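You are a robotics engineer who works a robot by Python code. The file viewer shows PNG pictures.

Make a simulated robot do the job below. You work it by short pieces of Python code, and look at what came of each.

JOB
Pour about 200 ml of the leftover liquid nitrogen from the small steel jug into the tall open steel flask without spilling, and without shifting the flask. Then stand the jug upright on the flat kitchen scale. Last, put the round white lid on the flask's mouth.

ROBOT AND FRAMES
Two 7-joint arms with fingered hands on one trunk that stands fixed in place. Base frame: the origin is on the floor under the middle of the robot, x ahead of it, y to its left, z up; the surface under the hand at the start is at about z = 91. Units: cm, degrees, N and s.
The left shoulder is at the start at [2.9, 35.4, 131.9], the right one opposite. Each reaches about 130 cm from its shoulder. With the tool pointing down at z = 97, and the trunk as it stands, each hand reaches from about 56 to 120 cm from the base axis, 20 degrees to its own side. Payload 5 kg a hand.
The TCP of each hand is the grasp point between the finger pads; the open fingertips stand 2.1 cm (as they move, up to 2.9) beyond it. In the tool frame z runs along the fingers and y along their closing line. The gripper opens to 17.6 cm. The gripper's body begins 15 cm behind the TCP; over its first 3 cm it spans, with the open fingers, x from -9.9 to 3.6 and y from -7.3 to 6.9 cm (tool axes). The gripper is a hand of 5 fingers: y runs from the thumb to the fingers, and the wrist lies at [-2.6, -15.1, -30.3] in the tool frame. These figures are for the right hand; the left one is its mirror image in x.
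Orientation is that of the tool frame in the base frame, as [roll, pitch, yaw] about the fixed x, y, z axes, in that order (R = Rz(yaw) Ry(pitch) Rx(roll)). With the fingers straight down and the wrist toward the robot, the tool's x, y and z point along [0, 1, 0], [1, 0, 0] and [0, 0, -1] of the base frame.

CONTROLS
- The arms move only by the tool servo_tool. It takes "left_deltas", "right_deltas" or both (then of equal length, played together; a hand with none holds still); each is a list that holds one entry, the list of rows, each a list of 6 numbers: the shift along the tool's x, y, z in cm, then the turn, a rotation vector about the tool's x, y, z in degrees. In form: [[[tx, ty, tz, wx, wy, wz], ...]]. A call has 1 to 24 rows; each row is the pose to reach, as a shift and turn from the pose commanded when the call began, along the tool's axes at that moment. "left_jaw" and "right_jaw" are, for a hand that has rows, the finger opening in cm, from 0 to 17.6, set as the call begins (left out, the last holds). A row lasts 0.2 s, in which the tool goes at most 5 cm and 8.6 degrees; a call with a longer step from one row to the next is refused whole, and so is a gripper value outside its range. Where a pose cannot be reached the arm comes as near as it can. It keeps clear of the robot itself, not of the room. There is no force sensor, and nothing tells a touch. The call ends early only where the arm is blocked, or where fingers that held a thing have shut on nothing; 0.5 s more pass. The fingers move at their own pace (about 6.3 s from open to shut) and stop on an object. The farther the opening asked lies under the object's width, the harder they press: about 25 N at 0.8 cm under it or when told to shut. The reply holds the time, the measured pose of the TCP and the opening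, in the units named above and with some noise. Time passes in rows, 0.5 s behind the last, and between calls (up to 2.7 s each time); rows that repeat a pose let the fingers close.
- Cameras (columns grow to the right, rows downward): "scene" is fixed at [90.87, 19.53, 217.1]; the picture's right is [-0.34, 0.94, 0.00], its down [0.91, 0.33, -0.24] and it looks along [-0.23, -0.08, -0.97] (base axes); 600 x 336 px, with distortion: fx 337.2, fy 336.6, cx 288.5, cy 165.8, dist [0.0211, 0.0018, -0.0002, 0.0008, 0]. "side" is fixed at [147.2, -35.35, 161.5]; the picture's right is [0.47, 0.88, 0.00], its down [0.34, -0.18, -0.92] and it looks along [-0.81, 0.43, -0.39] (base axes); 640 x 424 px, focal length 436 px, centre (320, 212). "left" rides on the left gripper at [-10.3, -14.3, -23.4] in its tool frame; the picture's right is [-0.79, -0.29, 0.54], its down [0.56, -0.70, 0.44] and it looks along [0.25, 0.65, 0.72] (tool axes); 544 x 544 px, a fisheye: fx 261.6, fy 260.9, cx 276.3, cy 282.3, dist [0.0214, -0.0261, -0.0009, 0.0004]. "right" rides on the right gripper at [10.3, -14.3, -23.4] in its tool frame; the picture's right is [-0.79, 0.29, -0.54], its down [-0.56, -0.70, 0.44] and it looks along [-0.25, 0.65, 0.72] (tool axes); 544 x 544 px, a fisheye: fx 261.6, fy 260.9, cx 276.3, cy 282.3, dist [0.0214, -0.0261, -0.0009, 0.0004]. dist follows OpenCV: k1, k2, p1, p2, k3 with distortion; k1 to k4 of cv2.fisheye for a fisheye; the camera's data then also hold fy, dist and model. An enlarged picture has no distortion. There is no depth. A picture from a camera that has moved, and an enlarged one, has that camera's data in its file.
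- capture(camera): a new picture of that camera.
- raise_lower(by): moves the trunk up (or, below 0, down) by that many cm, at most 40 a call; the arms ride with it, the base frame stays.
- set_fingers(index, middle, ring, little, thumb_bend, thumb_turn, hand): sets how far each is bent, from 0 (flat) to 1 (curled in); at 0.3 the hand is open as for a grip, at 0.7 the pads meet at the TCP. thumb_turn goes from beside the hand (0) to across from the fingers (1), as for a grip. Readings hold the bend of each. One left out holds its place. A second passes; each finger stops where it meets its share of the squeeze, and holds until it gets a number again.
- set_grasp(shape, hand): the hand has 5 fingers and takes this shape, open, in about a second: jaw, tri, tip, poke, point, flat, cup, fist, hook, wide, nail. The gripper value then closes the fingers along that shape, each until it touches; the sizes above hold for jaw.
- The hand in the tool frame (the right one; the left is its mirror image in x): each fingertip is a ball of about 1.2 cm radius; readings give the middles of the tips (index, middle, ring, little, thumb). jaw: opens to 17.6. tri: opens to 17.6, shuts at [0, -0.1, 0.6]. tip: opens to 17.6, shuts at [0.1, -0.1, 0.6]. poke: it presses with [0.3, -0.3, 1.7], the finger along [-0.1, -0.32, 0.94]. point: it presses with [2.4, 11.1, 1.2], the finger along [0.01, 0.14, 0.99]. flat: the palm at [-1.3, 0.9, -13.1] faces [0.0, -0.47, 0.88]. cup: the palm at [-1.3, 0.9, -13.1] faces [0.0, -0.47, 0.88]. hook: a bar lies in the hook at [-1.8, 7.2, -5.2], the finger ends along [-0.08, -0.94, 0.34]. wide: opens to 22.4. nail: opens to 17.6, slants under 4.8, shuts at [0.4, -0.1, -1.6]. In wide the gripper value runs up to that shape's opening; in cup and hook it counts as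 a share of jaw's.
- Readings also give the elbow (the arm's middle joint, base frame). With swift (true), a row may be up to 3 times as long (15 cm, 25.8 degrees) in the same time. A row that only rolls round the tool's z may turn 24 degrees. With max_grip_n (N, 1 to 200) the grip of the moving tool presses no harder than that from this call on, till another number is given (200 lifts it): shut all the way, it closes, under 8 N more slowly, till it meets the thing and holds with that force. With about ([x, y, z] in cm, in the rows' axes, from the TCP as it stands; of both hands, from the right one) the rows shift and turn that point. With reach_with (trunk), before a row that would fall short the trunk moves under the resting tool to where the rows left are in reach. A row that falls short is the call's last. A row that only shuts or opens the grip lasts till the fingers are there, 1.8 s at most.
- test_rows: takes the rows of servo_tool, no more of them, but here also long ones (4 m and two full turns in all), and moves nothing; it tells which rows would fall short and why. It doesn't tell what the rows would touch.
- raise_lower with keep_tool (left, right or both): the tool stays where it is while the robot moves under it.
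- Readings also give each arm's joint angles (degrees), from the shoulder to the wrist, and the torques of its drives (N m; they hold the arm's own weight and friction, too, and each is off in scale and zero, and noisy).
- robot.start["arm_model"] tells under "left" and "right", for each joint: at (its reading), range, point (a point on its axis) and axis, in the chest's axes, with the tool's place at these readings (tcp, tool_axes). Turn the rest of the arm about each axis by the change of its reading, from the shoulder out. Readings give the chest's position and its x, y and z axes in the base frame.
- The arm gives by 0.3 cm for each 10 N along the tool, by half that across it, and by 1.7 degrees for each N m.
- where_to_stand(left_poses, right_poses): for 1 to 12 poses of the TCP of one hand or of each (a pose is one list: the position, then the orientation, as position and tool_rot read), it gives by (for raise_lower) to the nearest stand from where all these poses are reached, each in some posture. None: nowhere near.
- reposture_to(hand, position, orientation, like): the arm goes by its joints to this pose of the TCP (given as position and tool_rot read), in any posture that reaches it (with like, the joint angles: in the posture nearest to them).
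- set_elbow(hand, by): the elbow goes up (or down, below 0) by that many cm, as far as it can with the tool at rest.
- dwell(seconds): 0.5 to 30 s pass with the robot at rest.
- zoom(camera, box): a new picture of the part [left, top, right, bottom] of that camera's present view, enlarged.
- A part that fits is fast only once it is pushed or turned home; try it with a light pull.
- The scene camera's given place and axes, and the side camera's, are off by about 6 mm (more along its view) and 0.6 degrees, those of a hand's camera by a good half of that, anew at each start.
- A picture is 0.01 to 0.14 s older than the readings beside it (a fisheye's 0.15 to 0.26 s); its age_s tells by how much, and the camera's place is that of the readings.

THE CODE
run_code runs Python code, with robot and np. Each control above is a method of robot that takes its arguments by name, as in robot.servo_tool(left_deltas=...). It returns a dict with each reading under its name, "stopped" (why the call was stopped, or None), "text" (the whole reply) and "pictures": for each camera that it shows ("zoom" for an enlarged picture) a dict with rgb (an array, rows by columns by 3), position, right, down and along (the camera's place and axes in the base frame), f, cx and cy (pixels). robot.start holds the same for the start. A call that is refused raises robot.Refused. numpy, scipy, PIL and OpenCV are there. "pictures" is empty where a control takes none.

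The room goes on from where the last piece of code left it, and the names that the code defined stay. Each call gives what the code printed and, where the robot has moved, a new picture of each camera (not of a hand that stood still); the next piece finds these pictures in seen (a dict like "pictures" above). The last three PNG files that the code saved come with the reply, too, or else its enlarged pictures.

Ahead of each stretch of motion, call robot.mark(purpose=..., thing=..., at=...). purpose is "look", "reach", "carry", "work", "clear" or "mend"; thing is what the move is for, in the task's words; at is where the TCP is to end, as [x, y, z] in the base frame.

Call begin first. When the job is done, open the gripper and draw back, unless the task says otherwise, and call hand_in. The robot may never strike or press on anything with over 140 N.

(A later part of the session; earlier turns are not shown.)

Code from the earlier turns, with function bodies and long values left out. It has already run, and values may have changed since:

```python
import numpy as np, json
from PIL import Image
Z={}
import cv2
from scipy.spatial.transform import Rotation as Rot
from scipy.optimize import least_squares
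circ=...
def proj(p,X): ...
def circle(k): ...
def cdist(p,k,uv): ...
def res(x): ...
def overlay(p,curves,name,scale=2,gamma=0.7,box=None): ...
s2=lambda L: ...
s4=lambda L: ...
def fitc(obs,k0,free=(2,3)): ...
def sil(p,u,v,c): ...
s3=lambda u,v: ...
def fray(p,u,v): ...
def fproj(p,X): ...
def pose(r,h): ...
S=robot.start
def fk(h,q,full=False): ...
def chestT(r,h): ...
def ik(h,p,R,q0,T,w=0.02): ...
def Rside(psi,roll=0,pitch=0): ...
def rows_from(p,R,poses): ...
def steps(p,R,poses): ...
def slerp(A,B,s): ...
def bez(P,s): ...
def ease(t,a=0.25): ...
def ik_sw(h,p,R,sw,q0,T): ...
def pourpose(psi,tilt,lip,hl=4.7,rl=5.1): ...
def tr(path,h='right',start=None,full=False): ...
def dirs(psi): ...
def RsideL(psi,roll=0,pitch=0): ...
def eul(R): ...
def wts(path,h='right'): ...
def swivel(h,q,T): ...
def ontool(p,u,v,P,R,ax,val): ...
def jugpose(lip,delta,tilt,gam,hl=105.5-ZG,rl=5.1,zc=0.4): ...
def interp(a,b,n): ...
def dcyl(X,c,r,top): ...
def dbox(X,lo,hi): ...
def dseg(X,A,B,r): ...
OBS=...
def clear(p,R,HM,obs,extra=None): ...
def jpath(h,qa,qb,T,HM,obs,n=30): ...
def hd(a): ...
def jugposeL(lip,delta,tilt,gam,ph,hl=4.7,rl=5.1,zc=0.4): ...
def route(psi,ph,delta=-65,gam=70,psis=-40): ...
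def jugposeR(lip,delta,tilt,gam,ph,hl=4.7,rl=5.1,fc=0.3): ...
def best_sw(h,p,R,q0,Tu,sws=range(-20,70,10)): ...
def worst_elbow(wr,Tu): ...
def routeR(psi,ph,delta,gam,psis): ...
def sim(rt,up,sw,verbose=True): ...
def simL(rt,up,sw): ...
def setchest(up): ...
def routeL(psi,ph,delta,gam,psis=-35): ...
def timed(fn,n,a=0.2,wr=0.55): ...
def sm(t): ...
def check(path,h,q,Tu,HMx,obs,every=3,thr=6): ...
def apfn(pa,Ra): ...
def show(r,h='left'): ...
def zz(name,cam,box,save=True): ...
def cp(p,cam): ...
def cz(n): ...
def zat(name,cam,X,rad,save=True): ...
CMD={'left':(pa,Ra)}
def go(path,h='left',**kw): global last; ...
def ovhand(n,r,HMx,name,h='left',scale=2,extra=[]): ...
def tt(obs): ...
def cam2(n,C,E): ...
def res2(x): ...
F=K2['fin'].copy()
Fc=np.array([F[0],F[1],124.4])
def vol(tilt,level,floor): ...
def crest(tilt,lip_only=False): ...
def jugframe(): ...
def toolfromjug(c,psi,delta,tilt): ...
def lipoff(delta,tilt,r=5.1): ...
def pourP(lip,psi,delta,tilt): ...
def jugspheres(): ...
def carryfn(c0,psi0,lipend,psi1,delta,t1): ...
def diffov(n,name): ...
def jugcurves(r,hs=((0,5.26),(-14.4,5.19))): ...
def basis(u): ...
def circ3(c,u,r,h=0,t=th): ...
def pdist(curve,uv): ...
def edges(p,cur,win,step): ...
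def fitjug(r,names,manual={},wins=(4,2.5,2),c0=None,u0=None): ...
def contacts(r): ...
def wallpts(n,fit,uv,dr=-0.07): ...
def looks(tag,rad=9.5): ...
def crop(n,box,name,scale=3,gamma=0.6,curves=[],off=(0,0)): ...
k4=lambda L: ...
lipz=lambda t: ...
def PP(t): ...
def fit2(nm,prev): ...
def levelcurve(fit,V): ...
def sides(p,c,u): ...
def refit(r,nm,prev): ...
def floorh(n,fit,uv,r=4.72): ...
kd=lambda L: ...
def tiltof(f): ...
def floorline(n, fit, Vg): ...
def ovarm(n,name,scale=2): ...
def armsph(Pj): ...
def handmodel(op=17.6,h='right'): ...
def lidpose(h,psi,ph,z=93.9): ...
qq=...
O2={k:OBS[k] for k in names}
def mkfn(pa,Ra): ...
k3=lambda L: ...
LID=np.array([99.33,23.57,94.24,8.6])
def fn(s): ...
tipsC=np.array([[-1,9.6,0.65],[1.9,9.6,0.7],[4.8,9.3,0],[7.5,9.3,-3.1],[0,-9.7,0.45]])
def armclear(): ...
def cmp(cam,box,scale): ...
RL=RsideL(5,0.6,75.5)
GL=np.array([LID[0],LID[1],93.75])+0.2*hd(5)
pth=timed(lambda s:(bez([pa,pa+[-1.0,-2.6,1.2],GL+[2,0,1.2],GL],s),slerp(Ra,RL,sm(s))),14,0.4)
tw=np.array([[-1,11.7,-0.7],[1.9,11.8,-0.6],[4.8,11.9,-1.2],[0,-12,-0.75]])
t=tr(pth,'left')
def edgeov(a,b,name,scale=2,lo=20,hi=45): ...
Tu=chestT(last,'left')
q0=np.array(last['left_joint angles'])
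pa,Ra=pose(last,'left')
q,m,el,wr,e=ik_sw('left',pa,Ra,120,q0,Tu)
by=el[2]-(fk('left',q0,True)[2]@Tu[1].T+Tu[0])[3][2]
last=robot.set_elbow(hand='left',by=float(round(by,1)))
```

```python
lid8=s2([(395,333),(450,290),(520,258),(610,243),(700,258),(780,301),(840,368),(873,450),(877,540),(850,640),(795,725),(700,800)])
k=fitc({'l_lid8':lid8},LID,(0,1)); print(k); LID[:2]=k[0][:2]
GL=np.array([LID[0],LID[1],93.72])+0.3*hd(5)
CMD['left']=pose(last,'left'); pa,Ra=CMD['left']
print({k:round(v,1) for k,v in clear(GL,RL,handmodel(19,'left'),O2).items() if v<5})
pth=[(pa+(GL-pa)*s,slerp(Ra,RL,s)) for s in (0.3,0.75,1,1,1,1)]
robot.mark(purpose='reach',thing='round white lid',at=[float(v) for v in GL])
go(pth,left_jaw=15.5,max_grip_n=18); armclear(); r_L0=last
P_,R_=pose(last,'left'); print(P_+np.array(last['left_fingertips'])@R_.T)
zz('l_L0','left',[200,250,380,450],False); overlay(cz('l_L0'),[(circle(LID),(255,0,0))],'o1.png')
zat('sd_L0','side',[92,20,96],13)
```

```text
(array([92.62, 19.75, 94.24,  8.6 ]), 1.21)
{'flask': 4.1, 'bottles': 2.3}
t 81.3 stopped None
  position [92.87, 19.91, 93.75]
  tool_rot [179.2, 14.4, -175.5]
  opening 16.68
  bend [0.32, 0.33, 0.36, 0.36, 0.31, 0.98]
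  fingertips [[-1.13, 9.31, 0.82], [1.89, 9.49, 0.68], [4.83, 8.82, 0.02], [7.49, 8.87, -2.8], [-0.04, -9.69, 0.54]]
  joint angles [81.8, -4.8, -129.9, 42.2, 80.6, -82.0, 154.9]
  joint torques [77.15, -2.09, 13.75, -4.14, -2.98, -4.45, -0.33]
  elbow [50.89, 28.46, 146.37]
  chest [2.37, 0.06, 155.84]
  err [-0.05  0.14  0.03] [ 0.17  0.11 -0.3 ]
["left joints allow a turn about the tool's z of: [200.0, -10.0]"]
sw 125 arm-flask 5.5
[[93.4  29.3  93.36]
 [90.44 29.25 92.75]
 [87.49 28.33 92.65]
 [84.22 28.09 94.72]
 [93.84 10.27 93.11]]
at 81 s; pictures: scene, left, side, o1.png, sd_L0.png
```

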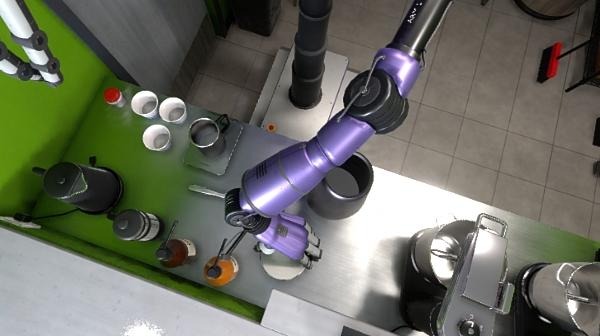

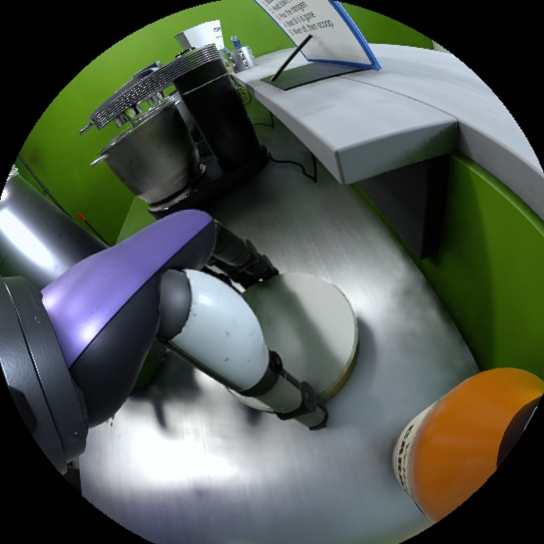

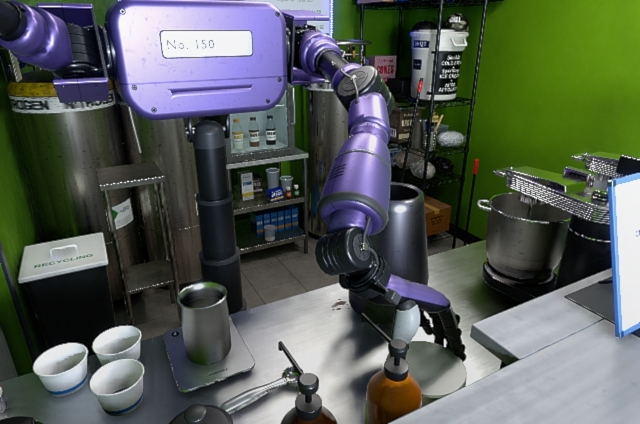

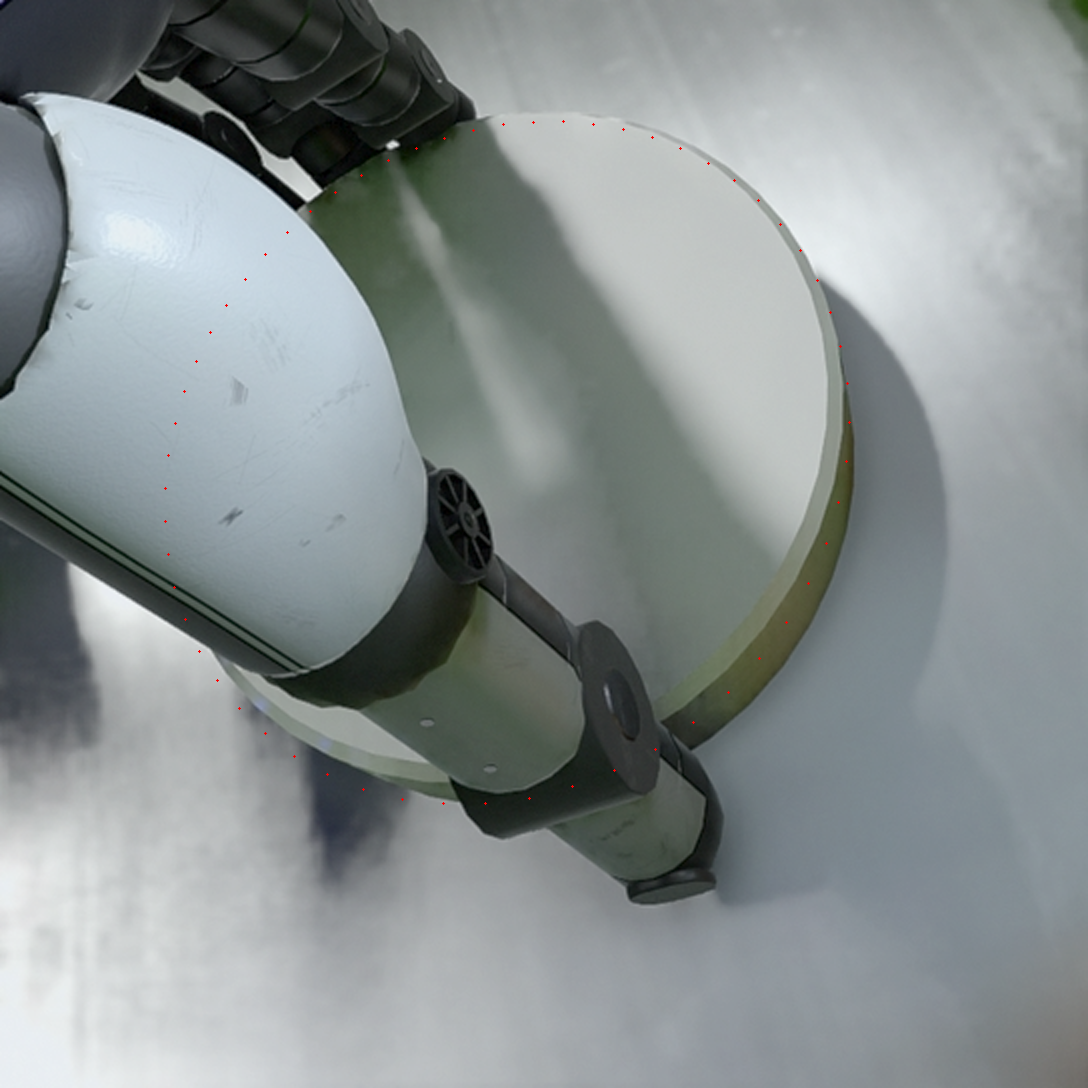

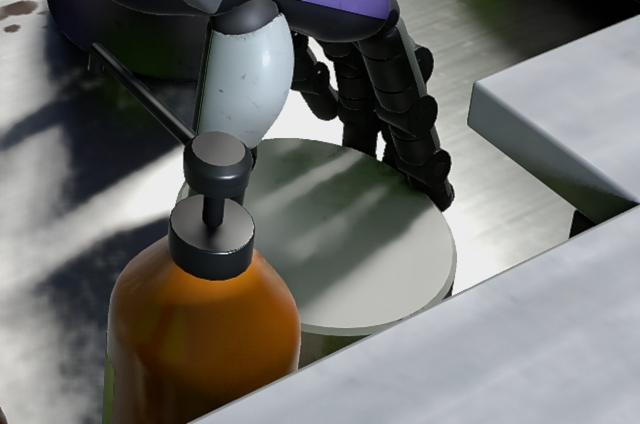

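```python
lidL0=s2([(298,209),(380,152),(470,120),(560,112),(650,124),(730,166),(795,235),(835,325),(843,430),(820,540),(765,635),(690,700),(440,785),(370,773),(300,743),(240,692)])
k=fitc({'l_L0':lidL0},LID,(0,1)); print(k); LID[:2]=k[0][:2]
pa,Ra=pose(last,'left'); Tu=chestT(last,'left'); q0=np.array(last['left_joint angles'])
LT={'c':Ra.T@(LID[:3]-pa),'u':Ra.T@np.array([0,0,1.])}; print(LT)
def lidspheres(): return np.concatenate([np.c_[circ3(LT['c'],LT['u'],8.3,h,np.radians(np.arange(0,360,10))),np.full(36,0.3)] for h in (0,-1.5,-2.95)])
HLd=np.r_[handmodel(16.8,'left'),lidspheres()]
Rz=lambda a:Rot.from_euler('z',a,degrees=True).as_matrix()
for dy in (-20,-40,-60,-80):
    R=Rz(dy)@Ra; p=np.array([F[0],F[1],127.6])-R@LT['c']; q=q0; o=[]
    for sw in (130,110,90,70,50):
        q,m,el,wr,e=ik_sw('left',p,R,sw,q,Tu); o.append(f"{sw}:m{m:.0f}")
        if sw==90: qq=q.round(0)
    print(dy,o,qq,wr.round(0))
L1=(pa+[-3.2,0,15],Rz(-8)@Ra)
pth=timed(lambda s:(bez([pa,pa+[-1.2,0,6],L1[0]],s),slerp(Ra,L1[1],s*s)),9,0.4)
R2=Rz(-50)@Ra; L2=(np.array([F[0],F[1],127.6+3])-R2@LT['c'],R2)
def carry2(a): return timed(lambda s:(bez([a[0],a[0]+[-2,0,24],L2[0]+[7,-2.5,9],L2[0]],s),slerp(a[1],L2[1],sm(s))),20,0.3)
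p2=carry2(L1)
q=check(pth,'left',q0,Tu,HLd,O2); check(p2,'left',q,Tu,HLd,O2,every=4); t=tr(pth+p2[1::2],'left'); print(t)
if t.startswith('every'):
    CMD['left']=(pa,Ra); robot.mark(purpose='carry',thing='round white lid',at=[float(v) for v in L2[0]-[0,0,3]])
    go(pth); armclear()
    def lidcurves(): P,R=pose(last,'left'); return [(circ3(P+R@LT['c'],R@LT['u'],8.6),(255,0,0)),(circ3(P+R@LT['c'],R@LT['u'],8.55,-3.24),(0,255,0))]
    zz('l_L1','left',[200,250,380,450],False); overlay(cz('l_L1'),lidcurves(),'o1.png')
    zat('sd_L1','side',pose(last,'left')[0],13,False); overlay(cz('sd_L1'),lidcurves(),'o2.png')
```

```text
(array([92.7 , 20.08, 94.24,  8.6 ]), 1.0)
{'c': array([ 0.03,  0.19, -0.51]), 'u': array([-0.25,  0.01, -0.97])}
-20 ['130:m2', '110:m5', '90:m-7', '70:m-22', '50:m-32'] [  91.   38.  -90.  126.   64. -122.  160.] [ 51.  17. 156.]
-40 ['130:m11', '110:m11', '90:m4', '70:m-10', '50:m-20'] [  91.   46.  -90.  133.   55. -111.  140.] [ 48.  23. 156.]
-60 ['130:m4', '110:m8', '90:m8', '70:m6', '50:m-5'] [ 91.  55. -90. 136.  50. -95. 119.] [ 47.  29. 156.]
-80 ['130:m-5', '110:m8', '90:m8', '70:m8', '50:m8'] [ 91.  63. -90. 136.  52. -77.  97.] [ 47.  35. 156.]
2 [92.1 19.9 97.4] [  86.   -2. -129.   50.   81.  -84.  157.] 0.0 [ 54.  31. 149.] [ 83.   4. 126.]
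5 [ 90.4  19.9 105.4] [  95.    3. -128.   65.   81.  -85.  159.] 0.0 [ 54.  35. 157.] [ 80.   5. 134.]
8 [ 89.7  19.9 108.8] [  98.    5. -128.   71.   81.  -86.  159.] 0.0 [ 54.  37. 160.] [ 79.   5. 137.]
clearance {'flask': (3.2, 7), 'ledge': (4.0, 6), 'bottles': (2.6, 0)}
3 [ 89.1  20.  113.5] [ 102.    7. -127.   75.   82.  -87.  158.] 0.0 [ 54.  38. 163.] [ 78.   5. 142.]
7 [ 85.1  21.4 125.1] [ 113.   14. -124.   90.   82.  -89.  155.] 0.0 [ 50.  44. 173.] [ 72.   8. 154.]
11 [ 77.5  24.4 132.8] [ 124.   26. -123.  111.   78.  -86.  147.] 0.0 [ 44.  54. 179.] [ 61.  15. 161.]
15 [ 68.4  28.1 133. ] [ 129.   39. -125.  129.   70.  -81.  140.] 0.0 [ 38.  64. 179.] [ 50.  24. 161.]
19 [ 65.   29.4 130.1] [ 128.   42. -128.  135.   65.  -81.  142.] 0.0 [ 37.  66. 178.] [ 47.  26. 159.]
clearance {'flask': (3.0, 19), 'ledge': (4.1, 0)}
every row is in reach
t 84.1 stopped None
  position [89.66, 19.93, 108.66]
  tool_rot [179.5, 14.7, 176.3]
  opening 16.58
  bend [0.32, 0.33, 0.36, 0.36, 0.32, 0.98]
  fingertips [[-1.06, 9.31, 0.71], [2.08, 9.26, 0.69], [4.83, 8.82, 0.02], [7.49, 8.87, -2.8], [-0.03, -9.79, 0.53]]
  joint angles [91.6, 9.3, -115.1, 71.2, 68.9, -93.3, 156.7]
  joint torques [77.92, 1.63, 24.51, 3.73, -3.62, -4.88, -0.41]
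  elbow [52.09, 39.83, 155.58]
  chest [2.34, -0.02, 155.99]
  err [-0.01  0.02 -0.09] [-0.31 -0.28 -0.28]
["left joints allow a turn about the tool's z of: [240.0, -50.0]"]
sw 112 arm-flask 12.6
at 84 s; pictures: scene, left, side, o1.png, o2.png
```

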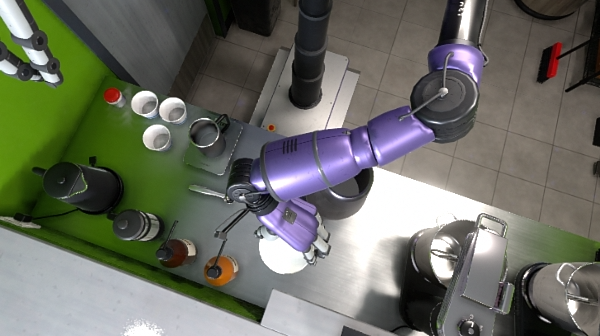

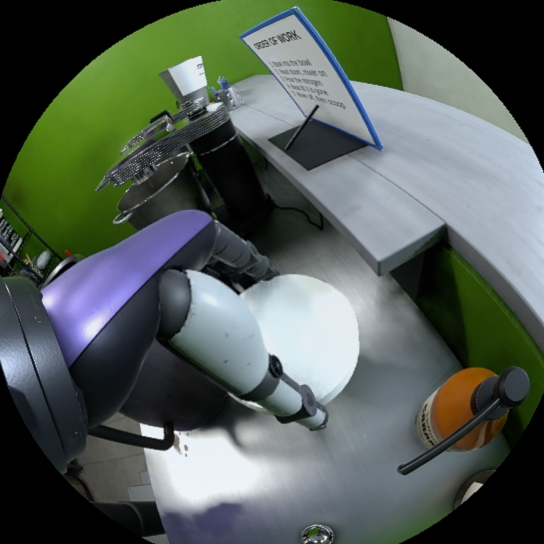

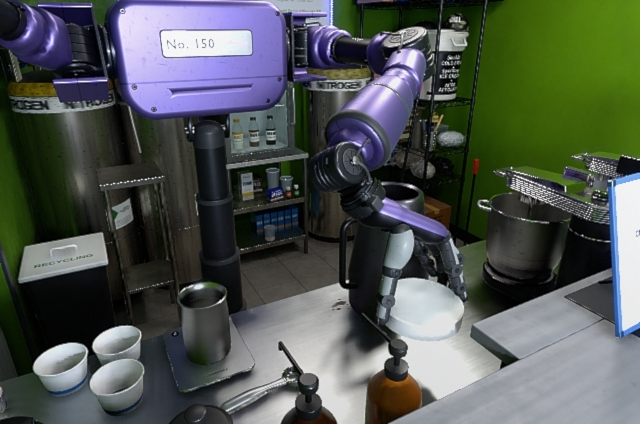

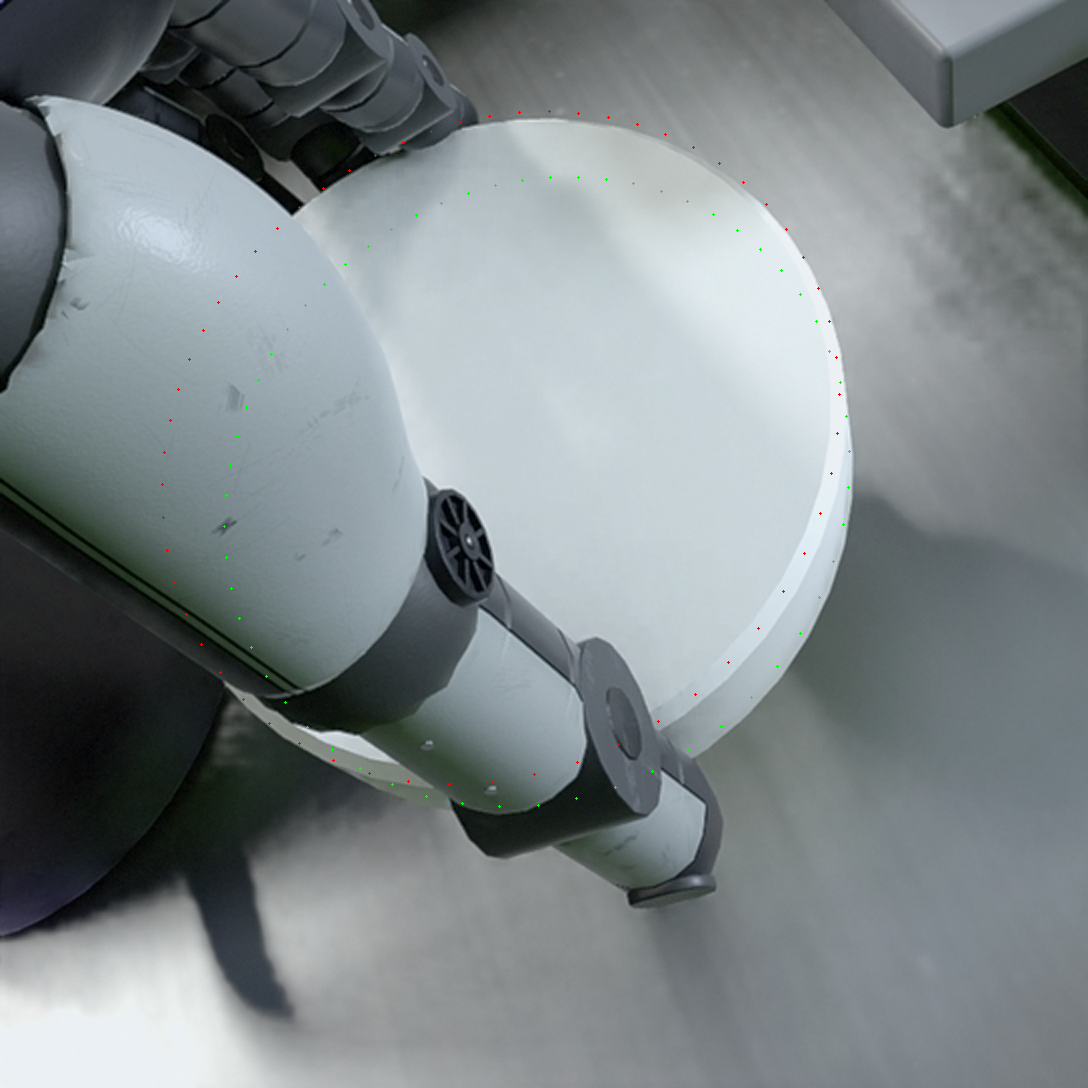

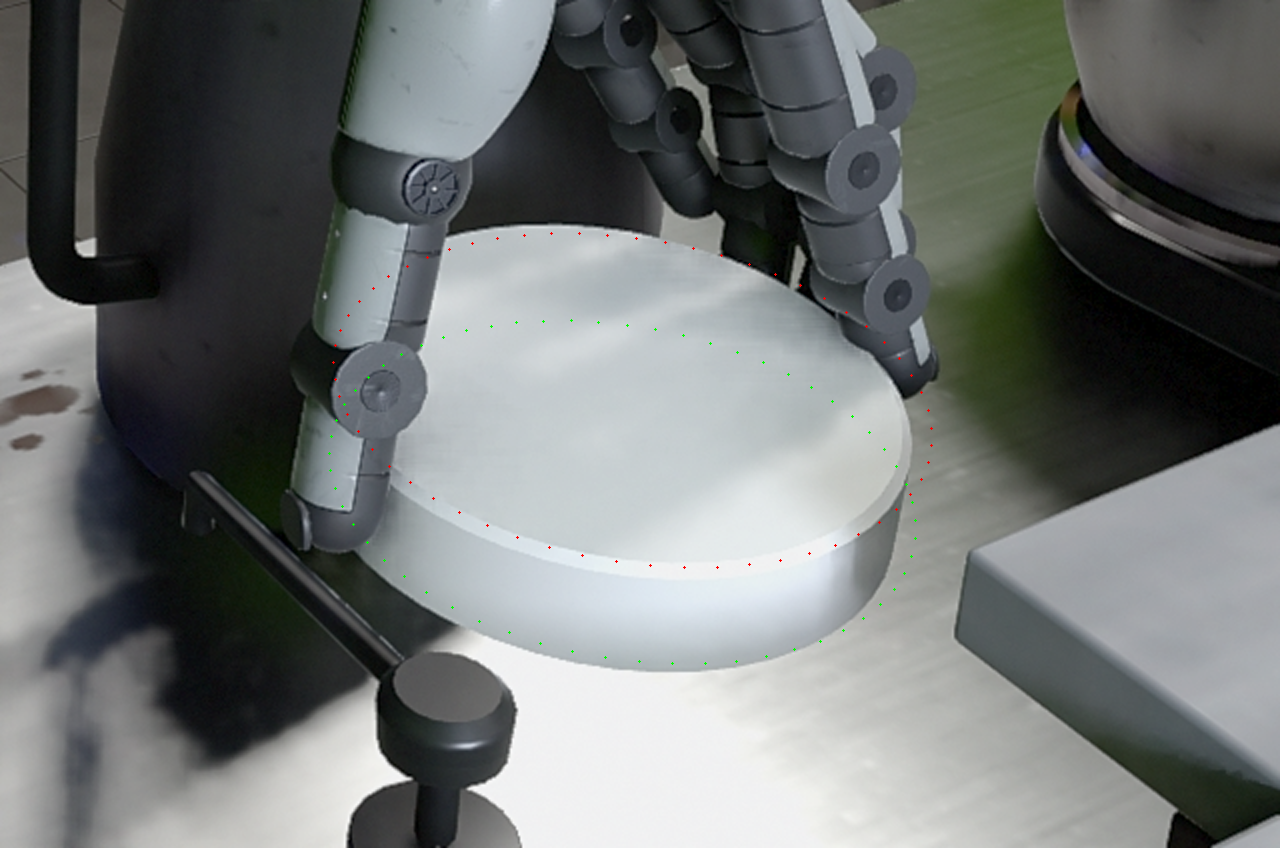

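```python
R2=Rz(-68)@pose(r_L0,'left')[1]; L2=(np.array([F[0],F[1],127.6+4])-R2@LT['c'],R2)
CMD['left']=pose(last,'left'); Tu=chestT(last,'left'); q0=np.array(last['left_joint angles'])
p2=carry2(CMD['left']); print([x.max() for x in steps(*CMD['left'],p2)]); check(p2,'left',q0,Tu,HLd,O2,every=4); t=tr(p2,'left'); print(t)
if t.startswith('every') and min(min(clear(p,R,HLd,O2).values()) for p,R in p2)>2.5:
    go(p2); armclear(); r_L2=last
    zz('l_L2','left',[200,250,380,450],False); overlay(cz('l_L2'),lidcurves(),'o1.png',gamma=1.0)
    zat('sd_L2','side',Fc+[0,0,3],11,False); overlay(cz('sd_L2'),lidcurves()+[(circle(F),(255,255,0))],'o2.png',gamma=0.85)
    zat('sc_L2','scene',Fc+[0,0,4],11,False); overlay(cz('sc_L2'),lidcurves()+[(circle(F),(255,255,0))],'o3.png',gamma=0.85)
```

```text
[np.float64(3.490697930033211), np.float64(5.89040793470794)]
3 [ 88.9  20.1 114. ] [  95.   11. -114.   76.   70.  -96.  156.] 0.0 [ 54.  42. 158.] [ 78.   6. 142.]
7 [ 84.6  21.6 126.1] [ 106.   21. -111.   94.   71.  -97.  149.] 0.0 [ 51.  50. 167.] [ 70.  10. 155.]
11 [ 77.2  24.5 133.5] [ 114.   35. -110.  114.   67.  -91.  134.] 0.0 [ 44.  61. 171.] [ 60.  19. 162.]
15 [ 68.6  28.  134. ] [ 118.   51. -111.  131.   62.  -81.  118.] 0.0 [ 35.  72. 170.] [ 50.  29. 162.]
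19 [ 64.9  29.4 131.1] [ 116.   56. -113.  136.   58.  -79.  116.] 0.0 [ 33.  75. 168.] [ 47.  31. 160.]
clearance {'flask': (3.0, 3), 'ledge': (4.1, 0)}
every row is in reach
t 88.5 stopped None
  position [65.0, 29.35, 131.16]
  tool_rot [179.4, 14.1, 116.8]
  opening 16.58
  bend [0.33, 0.34, 0.36, 0.36, 0.31, 0.98]
  fingertips [[-0.95, 9.19, 0.87], [1.93, 9.33, 0.74], [4.83, 8.82, 0.02], [7.49, 8.87, -2.8], [-0.03, -9.79, 0.53]]
  joint angles [117.7, 54.9, -113.9, 135.9, 58.9, -78.6, 116.8]
  joint torques [49.37, -7.63, 32.82, 4.71, -5.3, -1.08, -0.11]
  elbow [30.15, 73.97, 169.31]
  chest [2.26, 0.09, 155.9]
  err [ 0.06 -0.05  0.05] [0.18 0.31 0.25]
["left joints allow a turn about the tool's z of: [60.0, -100.0]"]
sw 104 arm-flask 32.6
at 88 s; pictures: scene, left, side, o1.png, o2.png, o3.png
```

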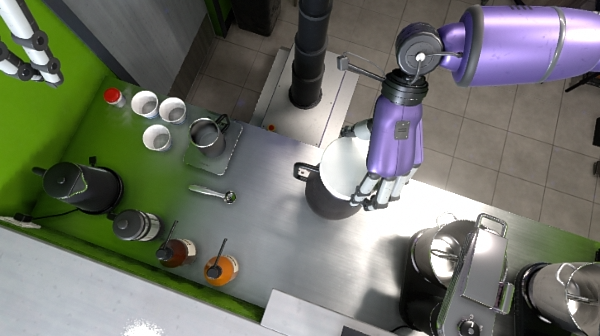

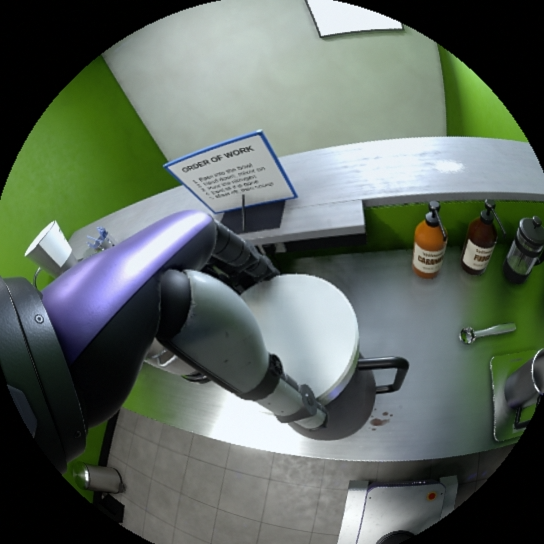

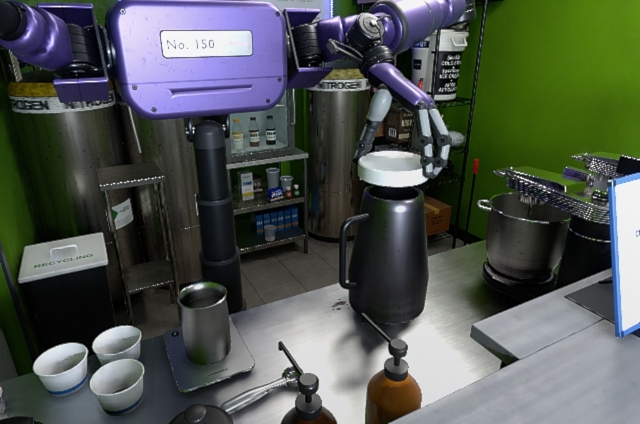

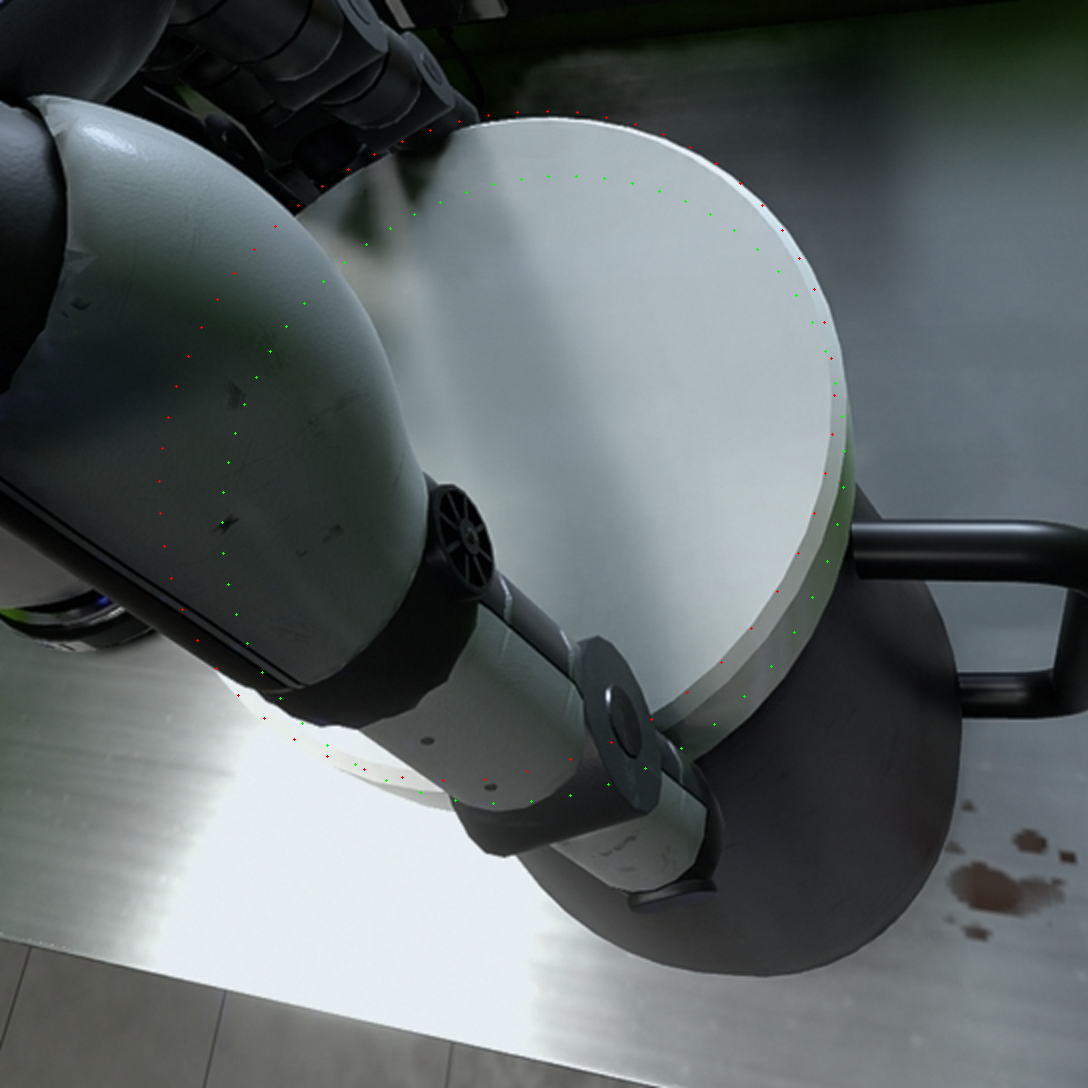

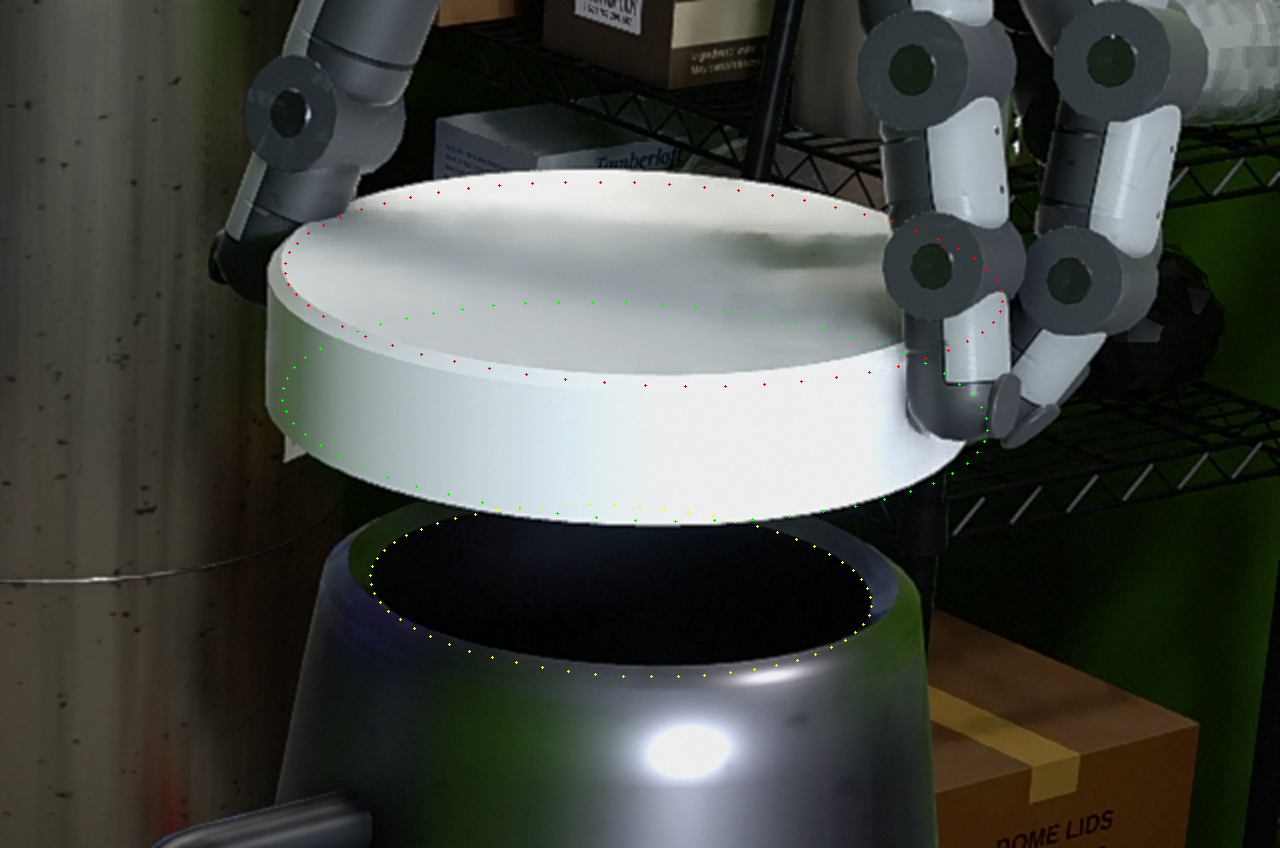

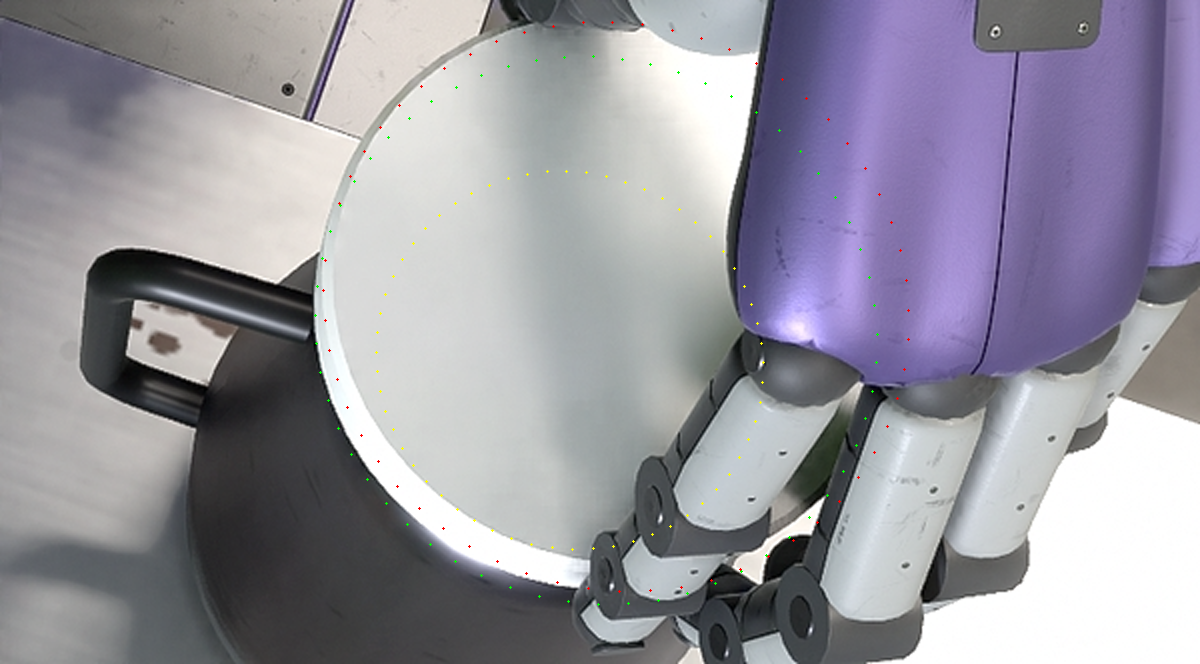

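```python
def fitlid(obs,c0,u0,freeH=True,Hb=3.3):
    a,b=basis(u0)
    def un(x): u=u0+0.01*(x[3]*a+x[4]*b); return c0+x[:3],u/np.linalg.norm(u)
    def f(x):
        c,u=un(x); o=[[(x[5]-8.6)/0.05,(x[6]-Hb)/(0.15 if freeH else 0.005),(x[7]-0.33)/0.05]]
        for n,d in obs.items():
            for k,uv in d.items():
                r,h={'top':(x[5]-x[7],x[7]),'up':(x[5],0),'bot':(x[5],-x[6])}[k]; o.append(pdist(proj(cz(n),circ3(c,u,r,h)),np.array(uv)))
        return np.concatenate(o)
    s=least_squares(f,[0,0,0,0,0,8.6,Hb,0.33],loss='soft_l1'); c,u=un(s.x)
    print('c',c,'tilt %.2f heading %.0f'%(np.degrees(np.arccos(u[2])),np.degrees(np.arctan2(u[1],u[0]))),'r,H,ch',s.x[5:],'rms %.2f'%np.sqrt(np.mean(s.fun**2))); return c,u,s.x[5:]
obs={'sd_L2':{'top':s2([(281,262),(305,225),(380,190),(480,174),(600,169),(720,175),(820,193),(885,213),(905,342),(850,357),(760,370),(660,374),(560,368),(460,353),(370,329),(310,297)]),
'up':s2([(267,272),(290,310),(360,345),(460,370),(560,385)]),'bot':s2([(266,400),(290,440),(350,472),(440,502),(540,520),(640,525),(740,522),(840,508),(920,484),(962,452)])},
'sc_L2':{'up':s2([(520,22),(450,55),(385,110),(340,180),(318,260),(830,480),(780,535)]),'bot':s2([(322,380),(360,460),(420,525),(500,572),(570,588)]),'top':s2([(333,300),(350,390),(400,470),(470,525),(560,556)])}}
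P_,R_=pose(last,'left'); cL,uL,dims=fitlid(obs,P_+R_@LT['c'],R_@LT['u'])
obsl={'l_L2':{'up':s2([(297,215),(380,158),(470,126),(560,117),(650,130),(730,170),(797,240),(837,330),(847,435),(827,545),(772,645),(690,718)]),'bot':s2([(857,490),(838,590),(790,675),(720,742),(440,808),(380,790)]),'top':s2([(830,400),(812,520),(760,622),(690,690)])}}
fitlid(obsl,P_+R_@LT['c'],R_@LT['u'])
print('flask inner',fitc({k:circ['fin'][k] for k in ('sc_flask','sd_flasktop')},F,(0,1,2,3)))
ftop={'sd_flasktop':[(192,122),(215,98),(270,80),(340,74),(420,81),(485,102),(523,132),(515,160),(470,178),(400,186),(320,182),(250,166),(208,146)],
      'sc_flask':s2([(510,250),(545,140),(620,70),(710,49),(810,78),(885,160),(907,250),(880,345),(810,412),(715,438),(610,412),(540,345)])}
FT=fitc(ftop,[F[0],F[1],124.2,6.8],(0,1,2,3)); print('flask crest',FT)
```

```text
c [ 64.77  29.33 131.61] tilt 1.37 heading -47 r,H,ch [8.57 3.26 0.3 ] rms 0.95
c [ 64.86  29.26 131.61] tilt 1.14 heading -101 r,H,ch [8.6  3.22 0.34] rms 0.86
flask inner (array([ 65.05,  29.61, 123.59,   6.25]), 1.47)
flask crest (array([ 65.16,  29.58, 124.07,   6.76]), 1.32)
at 88 s; pictures: none, as the robot has not moved
```

```python
CMD['left']=pose(last,'left'); pa,Ra=CMD['left']
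um=np.array([0,0,1.])+np.radians(1.25)*hd(-58); um/=np.linalg.norm(um)
LT={'c':Ra.T@(np.array([64.79,29.32,131.61])-pa),'u':Ra.T@um}
R3=Rot.from_rotvec(np.cross(um,[0,0,1])).as_matrix()@Ra
FC3=np.array([65.1,29.6,124.07+3.26-0.35]); p3=FC3-R3@LT['c']
pth=[(np.r_[pa[:2]+(p3-pa)[:2]*sm(i/5),pa[2]+(p3-pa)[2]*(1-(1-sm(i/11))**1.3)],slerp(Ra,R3,sm(i/5))) for i in range(1,12)]
t=tr(pth,'left'); print(t)
if t.startswith('every'):
    go(pth); r_L3=last
    zz('l_L3','left',[200,250,380,450],False); overlay(cz('l_L3'),lidcurves(),'o1.png',gamma=1.0)
    zat('sd_L3','side',Fc+[0,0,1],11,False); overlay(cz('sd_L3'),lidcurves()+[(circle(FT[0]),(255,255,0))],'o2.png',gamma=0.95)
    zat('sc_L3','scene',Fc+[0,0,2],11,False); overlay(cz('sc_L3'),lidcurves()+[(circle(FT[0]),(255,255,0))],'o3.png',gamma=0.95)
```

```text
every row is in reach
t 90.7 stopped None
  position [65.42, 29.65, 126.71]
  tool_rot [178.9, 15.6, 117.0]
  opening 16.58
  bend [0.33, 0.34, 0.36, 0.36, 0.31, 0.98]
  fingertips [[-0.95, 9.19, 0.87], [1.93, 9.33, 0.74], [4.83, 8.82, 0.02], [7.49, 8.87, -2.8], [-0.03, -9.79, 0.53]]
  joint angles [113.1, 55.9, -116.5, 136.5, 51.1, -76.3, 120.3]
  joint torques [50.06, -4.33, 32.05, 5.92, -5.62, -1.05, -0.2]
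  elbow [31.12, 74.92, 166.73]
  chest [2.22, -0.01, 155.9]
  err [0.1  0.03 0.18] [-0.06 -0.44  0.33]
["left joints allow a turn about the tool's z of: [60.0, -70.0]"]
at 91 s; pictures: scene, left, side, o1.png, o2.png, o3.png
```

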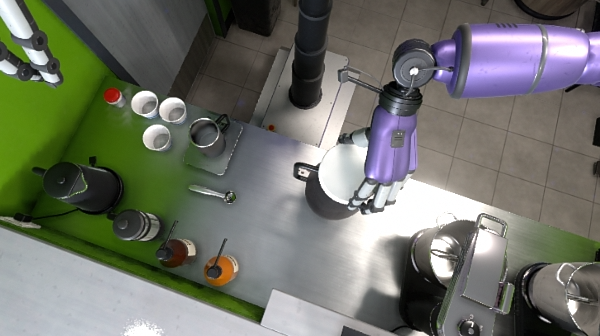

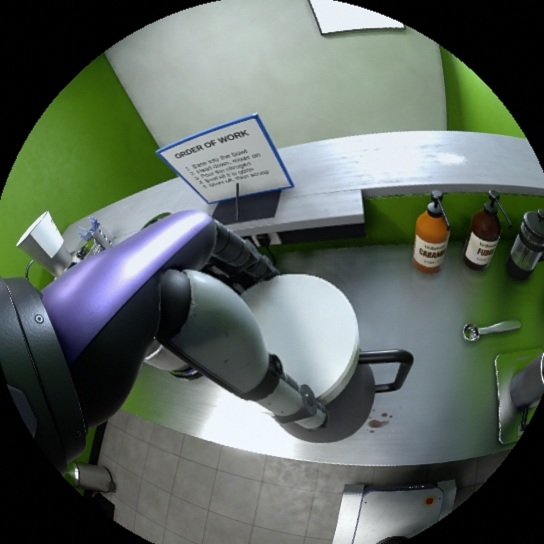

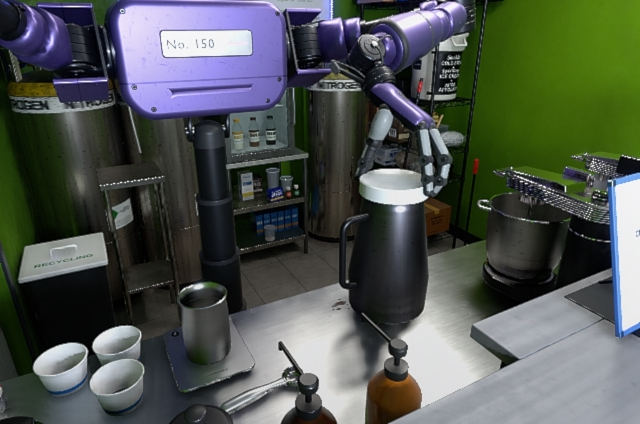

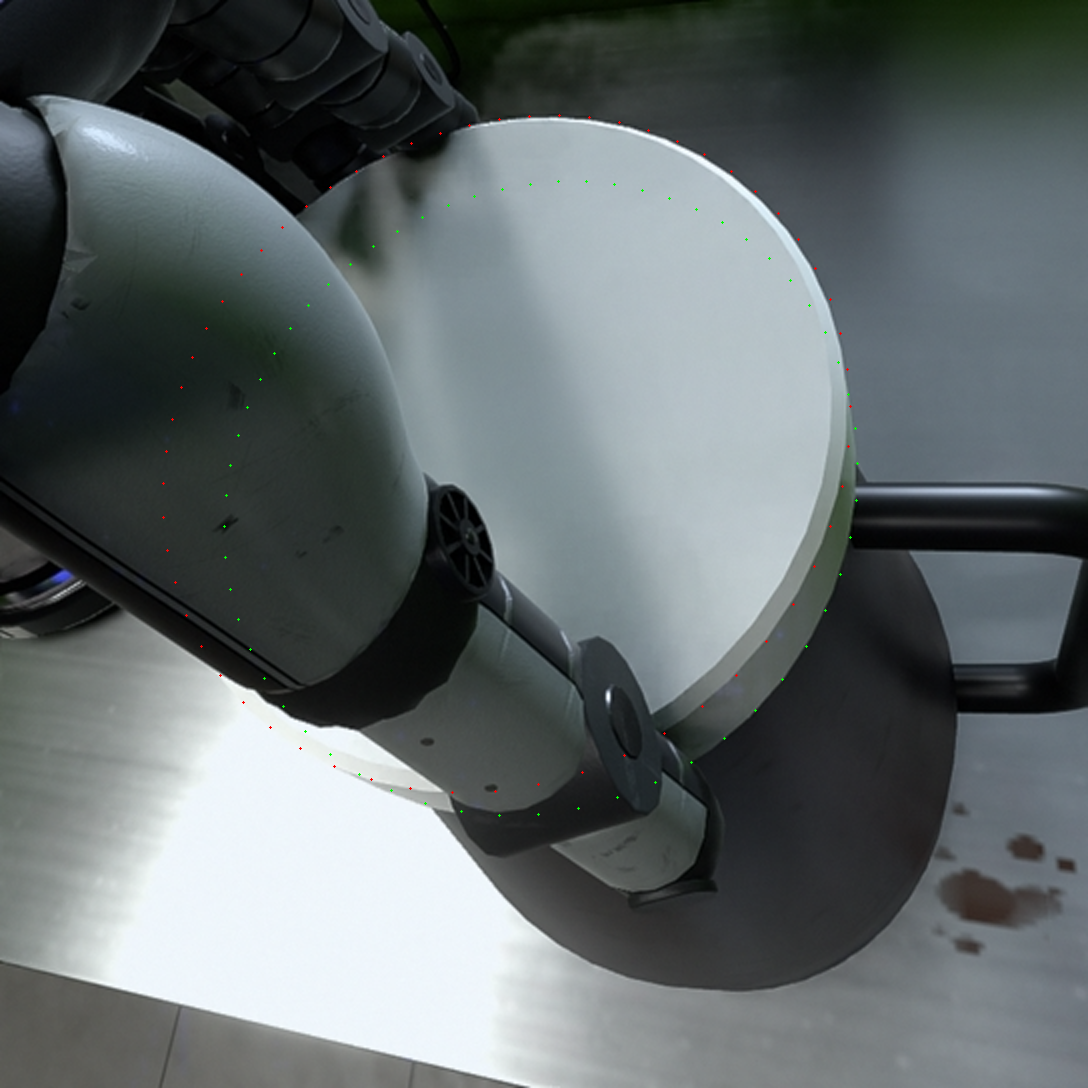

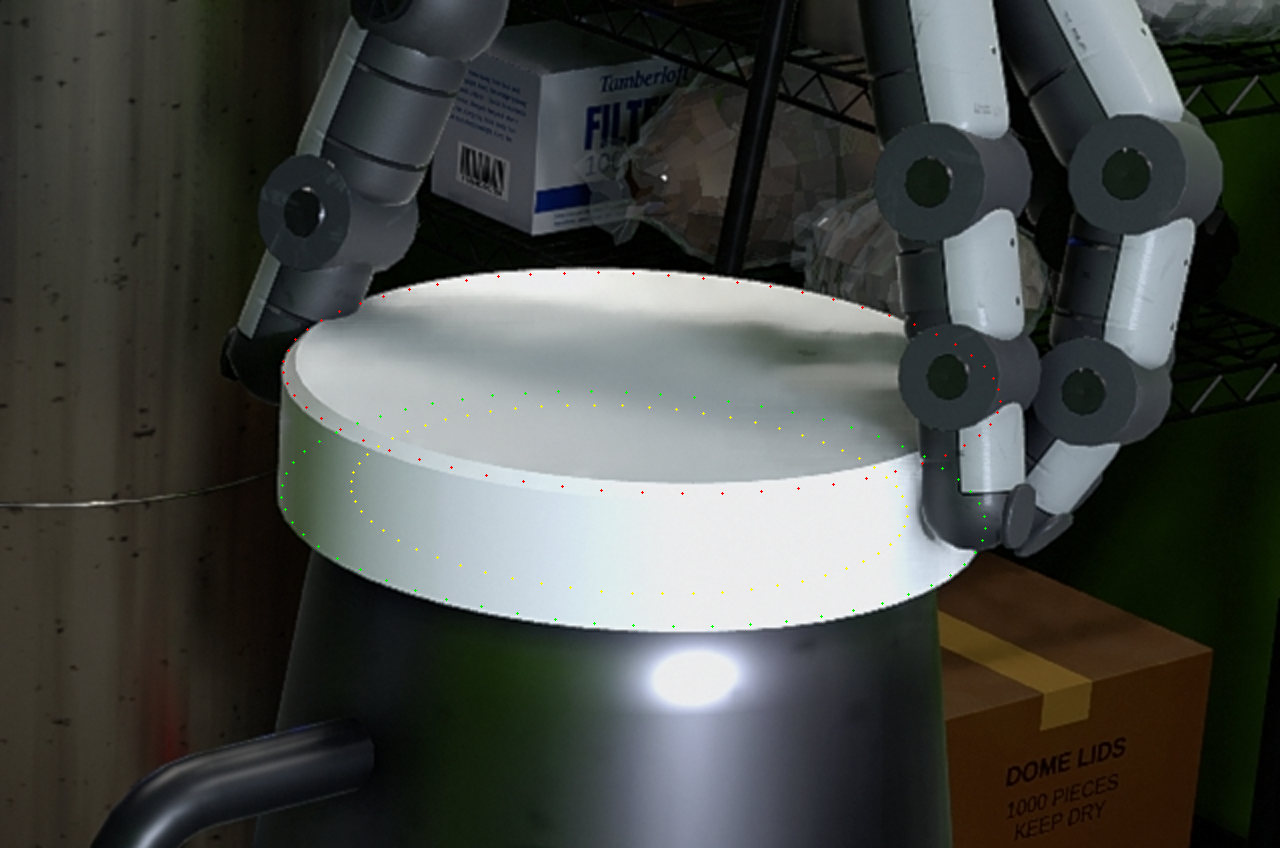

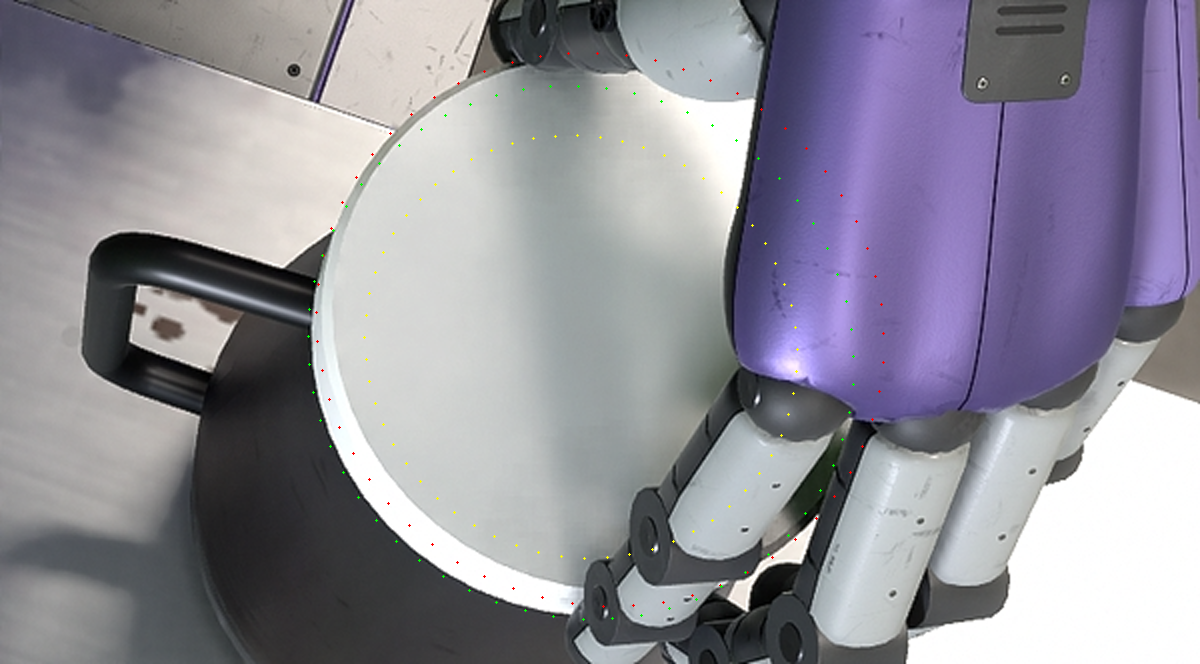

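```python
import inspect
print(last['text'])
zz('sd_now','side',[335,150,440,240],True)
zz('l_now','left',[180,230,400,480],True)
zz('sc_now','scene',[290,145,380,225],True)
```

```text
time_s: 90.7
left_position: [65.42, 29.65, 126.71]
left_tool_rot: [178.9, 15.6, 117.0]
left_opening: 16.58
left_shape: wide
left_bend: [0.33, 0.34, 0.36, 0.36, 0.31, 0.98]
left_fingertips: [[-0.95, 9.19, 0.87], [1.93, 9.33, 0.74], [4.83, 8.82, 0.02], [7.49, 8.87, -2.8], [-0.03, -9.79, 0.53]]
left_joint angles: [113.1, 55.9, -116.5, 136.5, 51.1, -76.3, 120.3]
left_joint torques: [50.06, -4.33, 32.05, 5.92, -5.62, -1.05, -0.2]
left_elbow: [31.12, 74.92, 166.73]
right_position: [68.38, -22.46, 171.07]
right_tool_rot: [-179.9, 0.1, 89.9]
right_opening: 17.54
right_shape: jaw
right_bend: [0.3, 0.3, 0.3, 0.3, 0.3, 0.97]
right_fingertips: [[1.11, 9.97, 0.6], [-1.93, 10.0, 0.67], [-4.78, 10.07, 0.0], [-7.45, 9.81, -3.17], [-0.01, -10.02, 0.35]]
right_joint angles: [116.0, 35.4, -65.8, 99.5, -97.2, 108.6, -119.1]
right_joint torques: [56.38, -1.86, 34.13, -7.67, -4.8, -3.66, -0.48]
right_elbow: [39.57, -61.8, 176.06]
left joints allow a turn about the tool's z of: [60.0, -70.0]
trunk travel left (down, up): [-71.7, 8.4]
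chest position: [2.22, -0.01, 155.9]
chest axes: [[0.9999, -0.0001, -0.0156], [0.0001, 1.0, 0.0], [0.0156, 0.0, 0.9999]]
at 91 s; pictures: sd_now.png, l_now.png, sc_now.png
```

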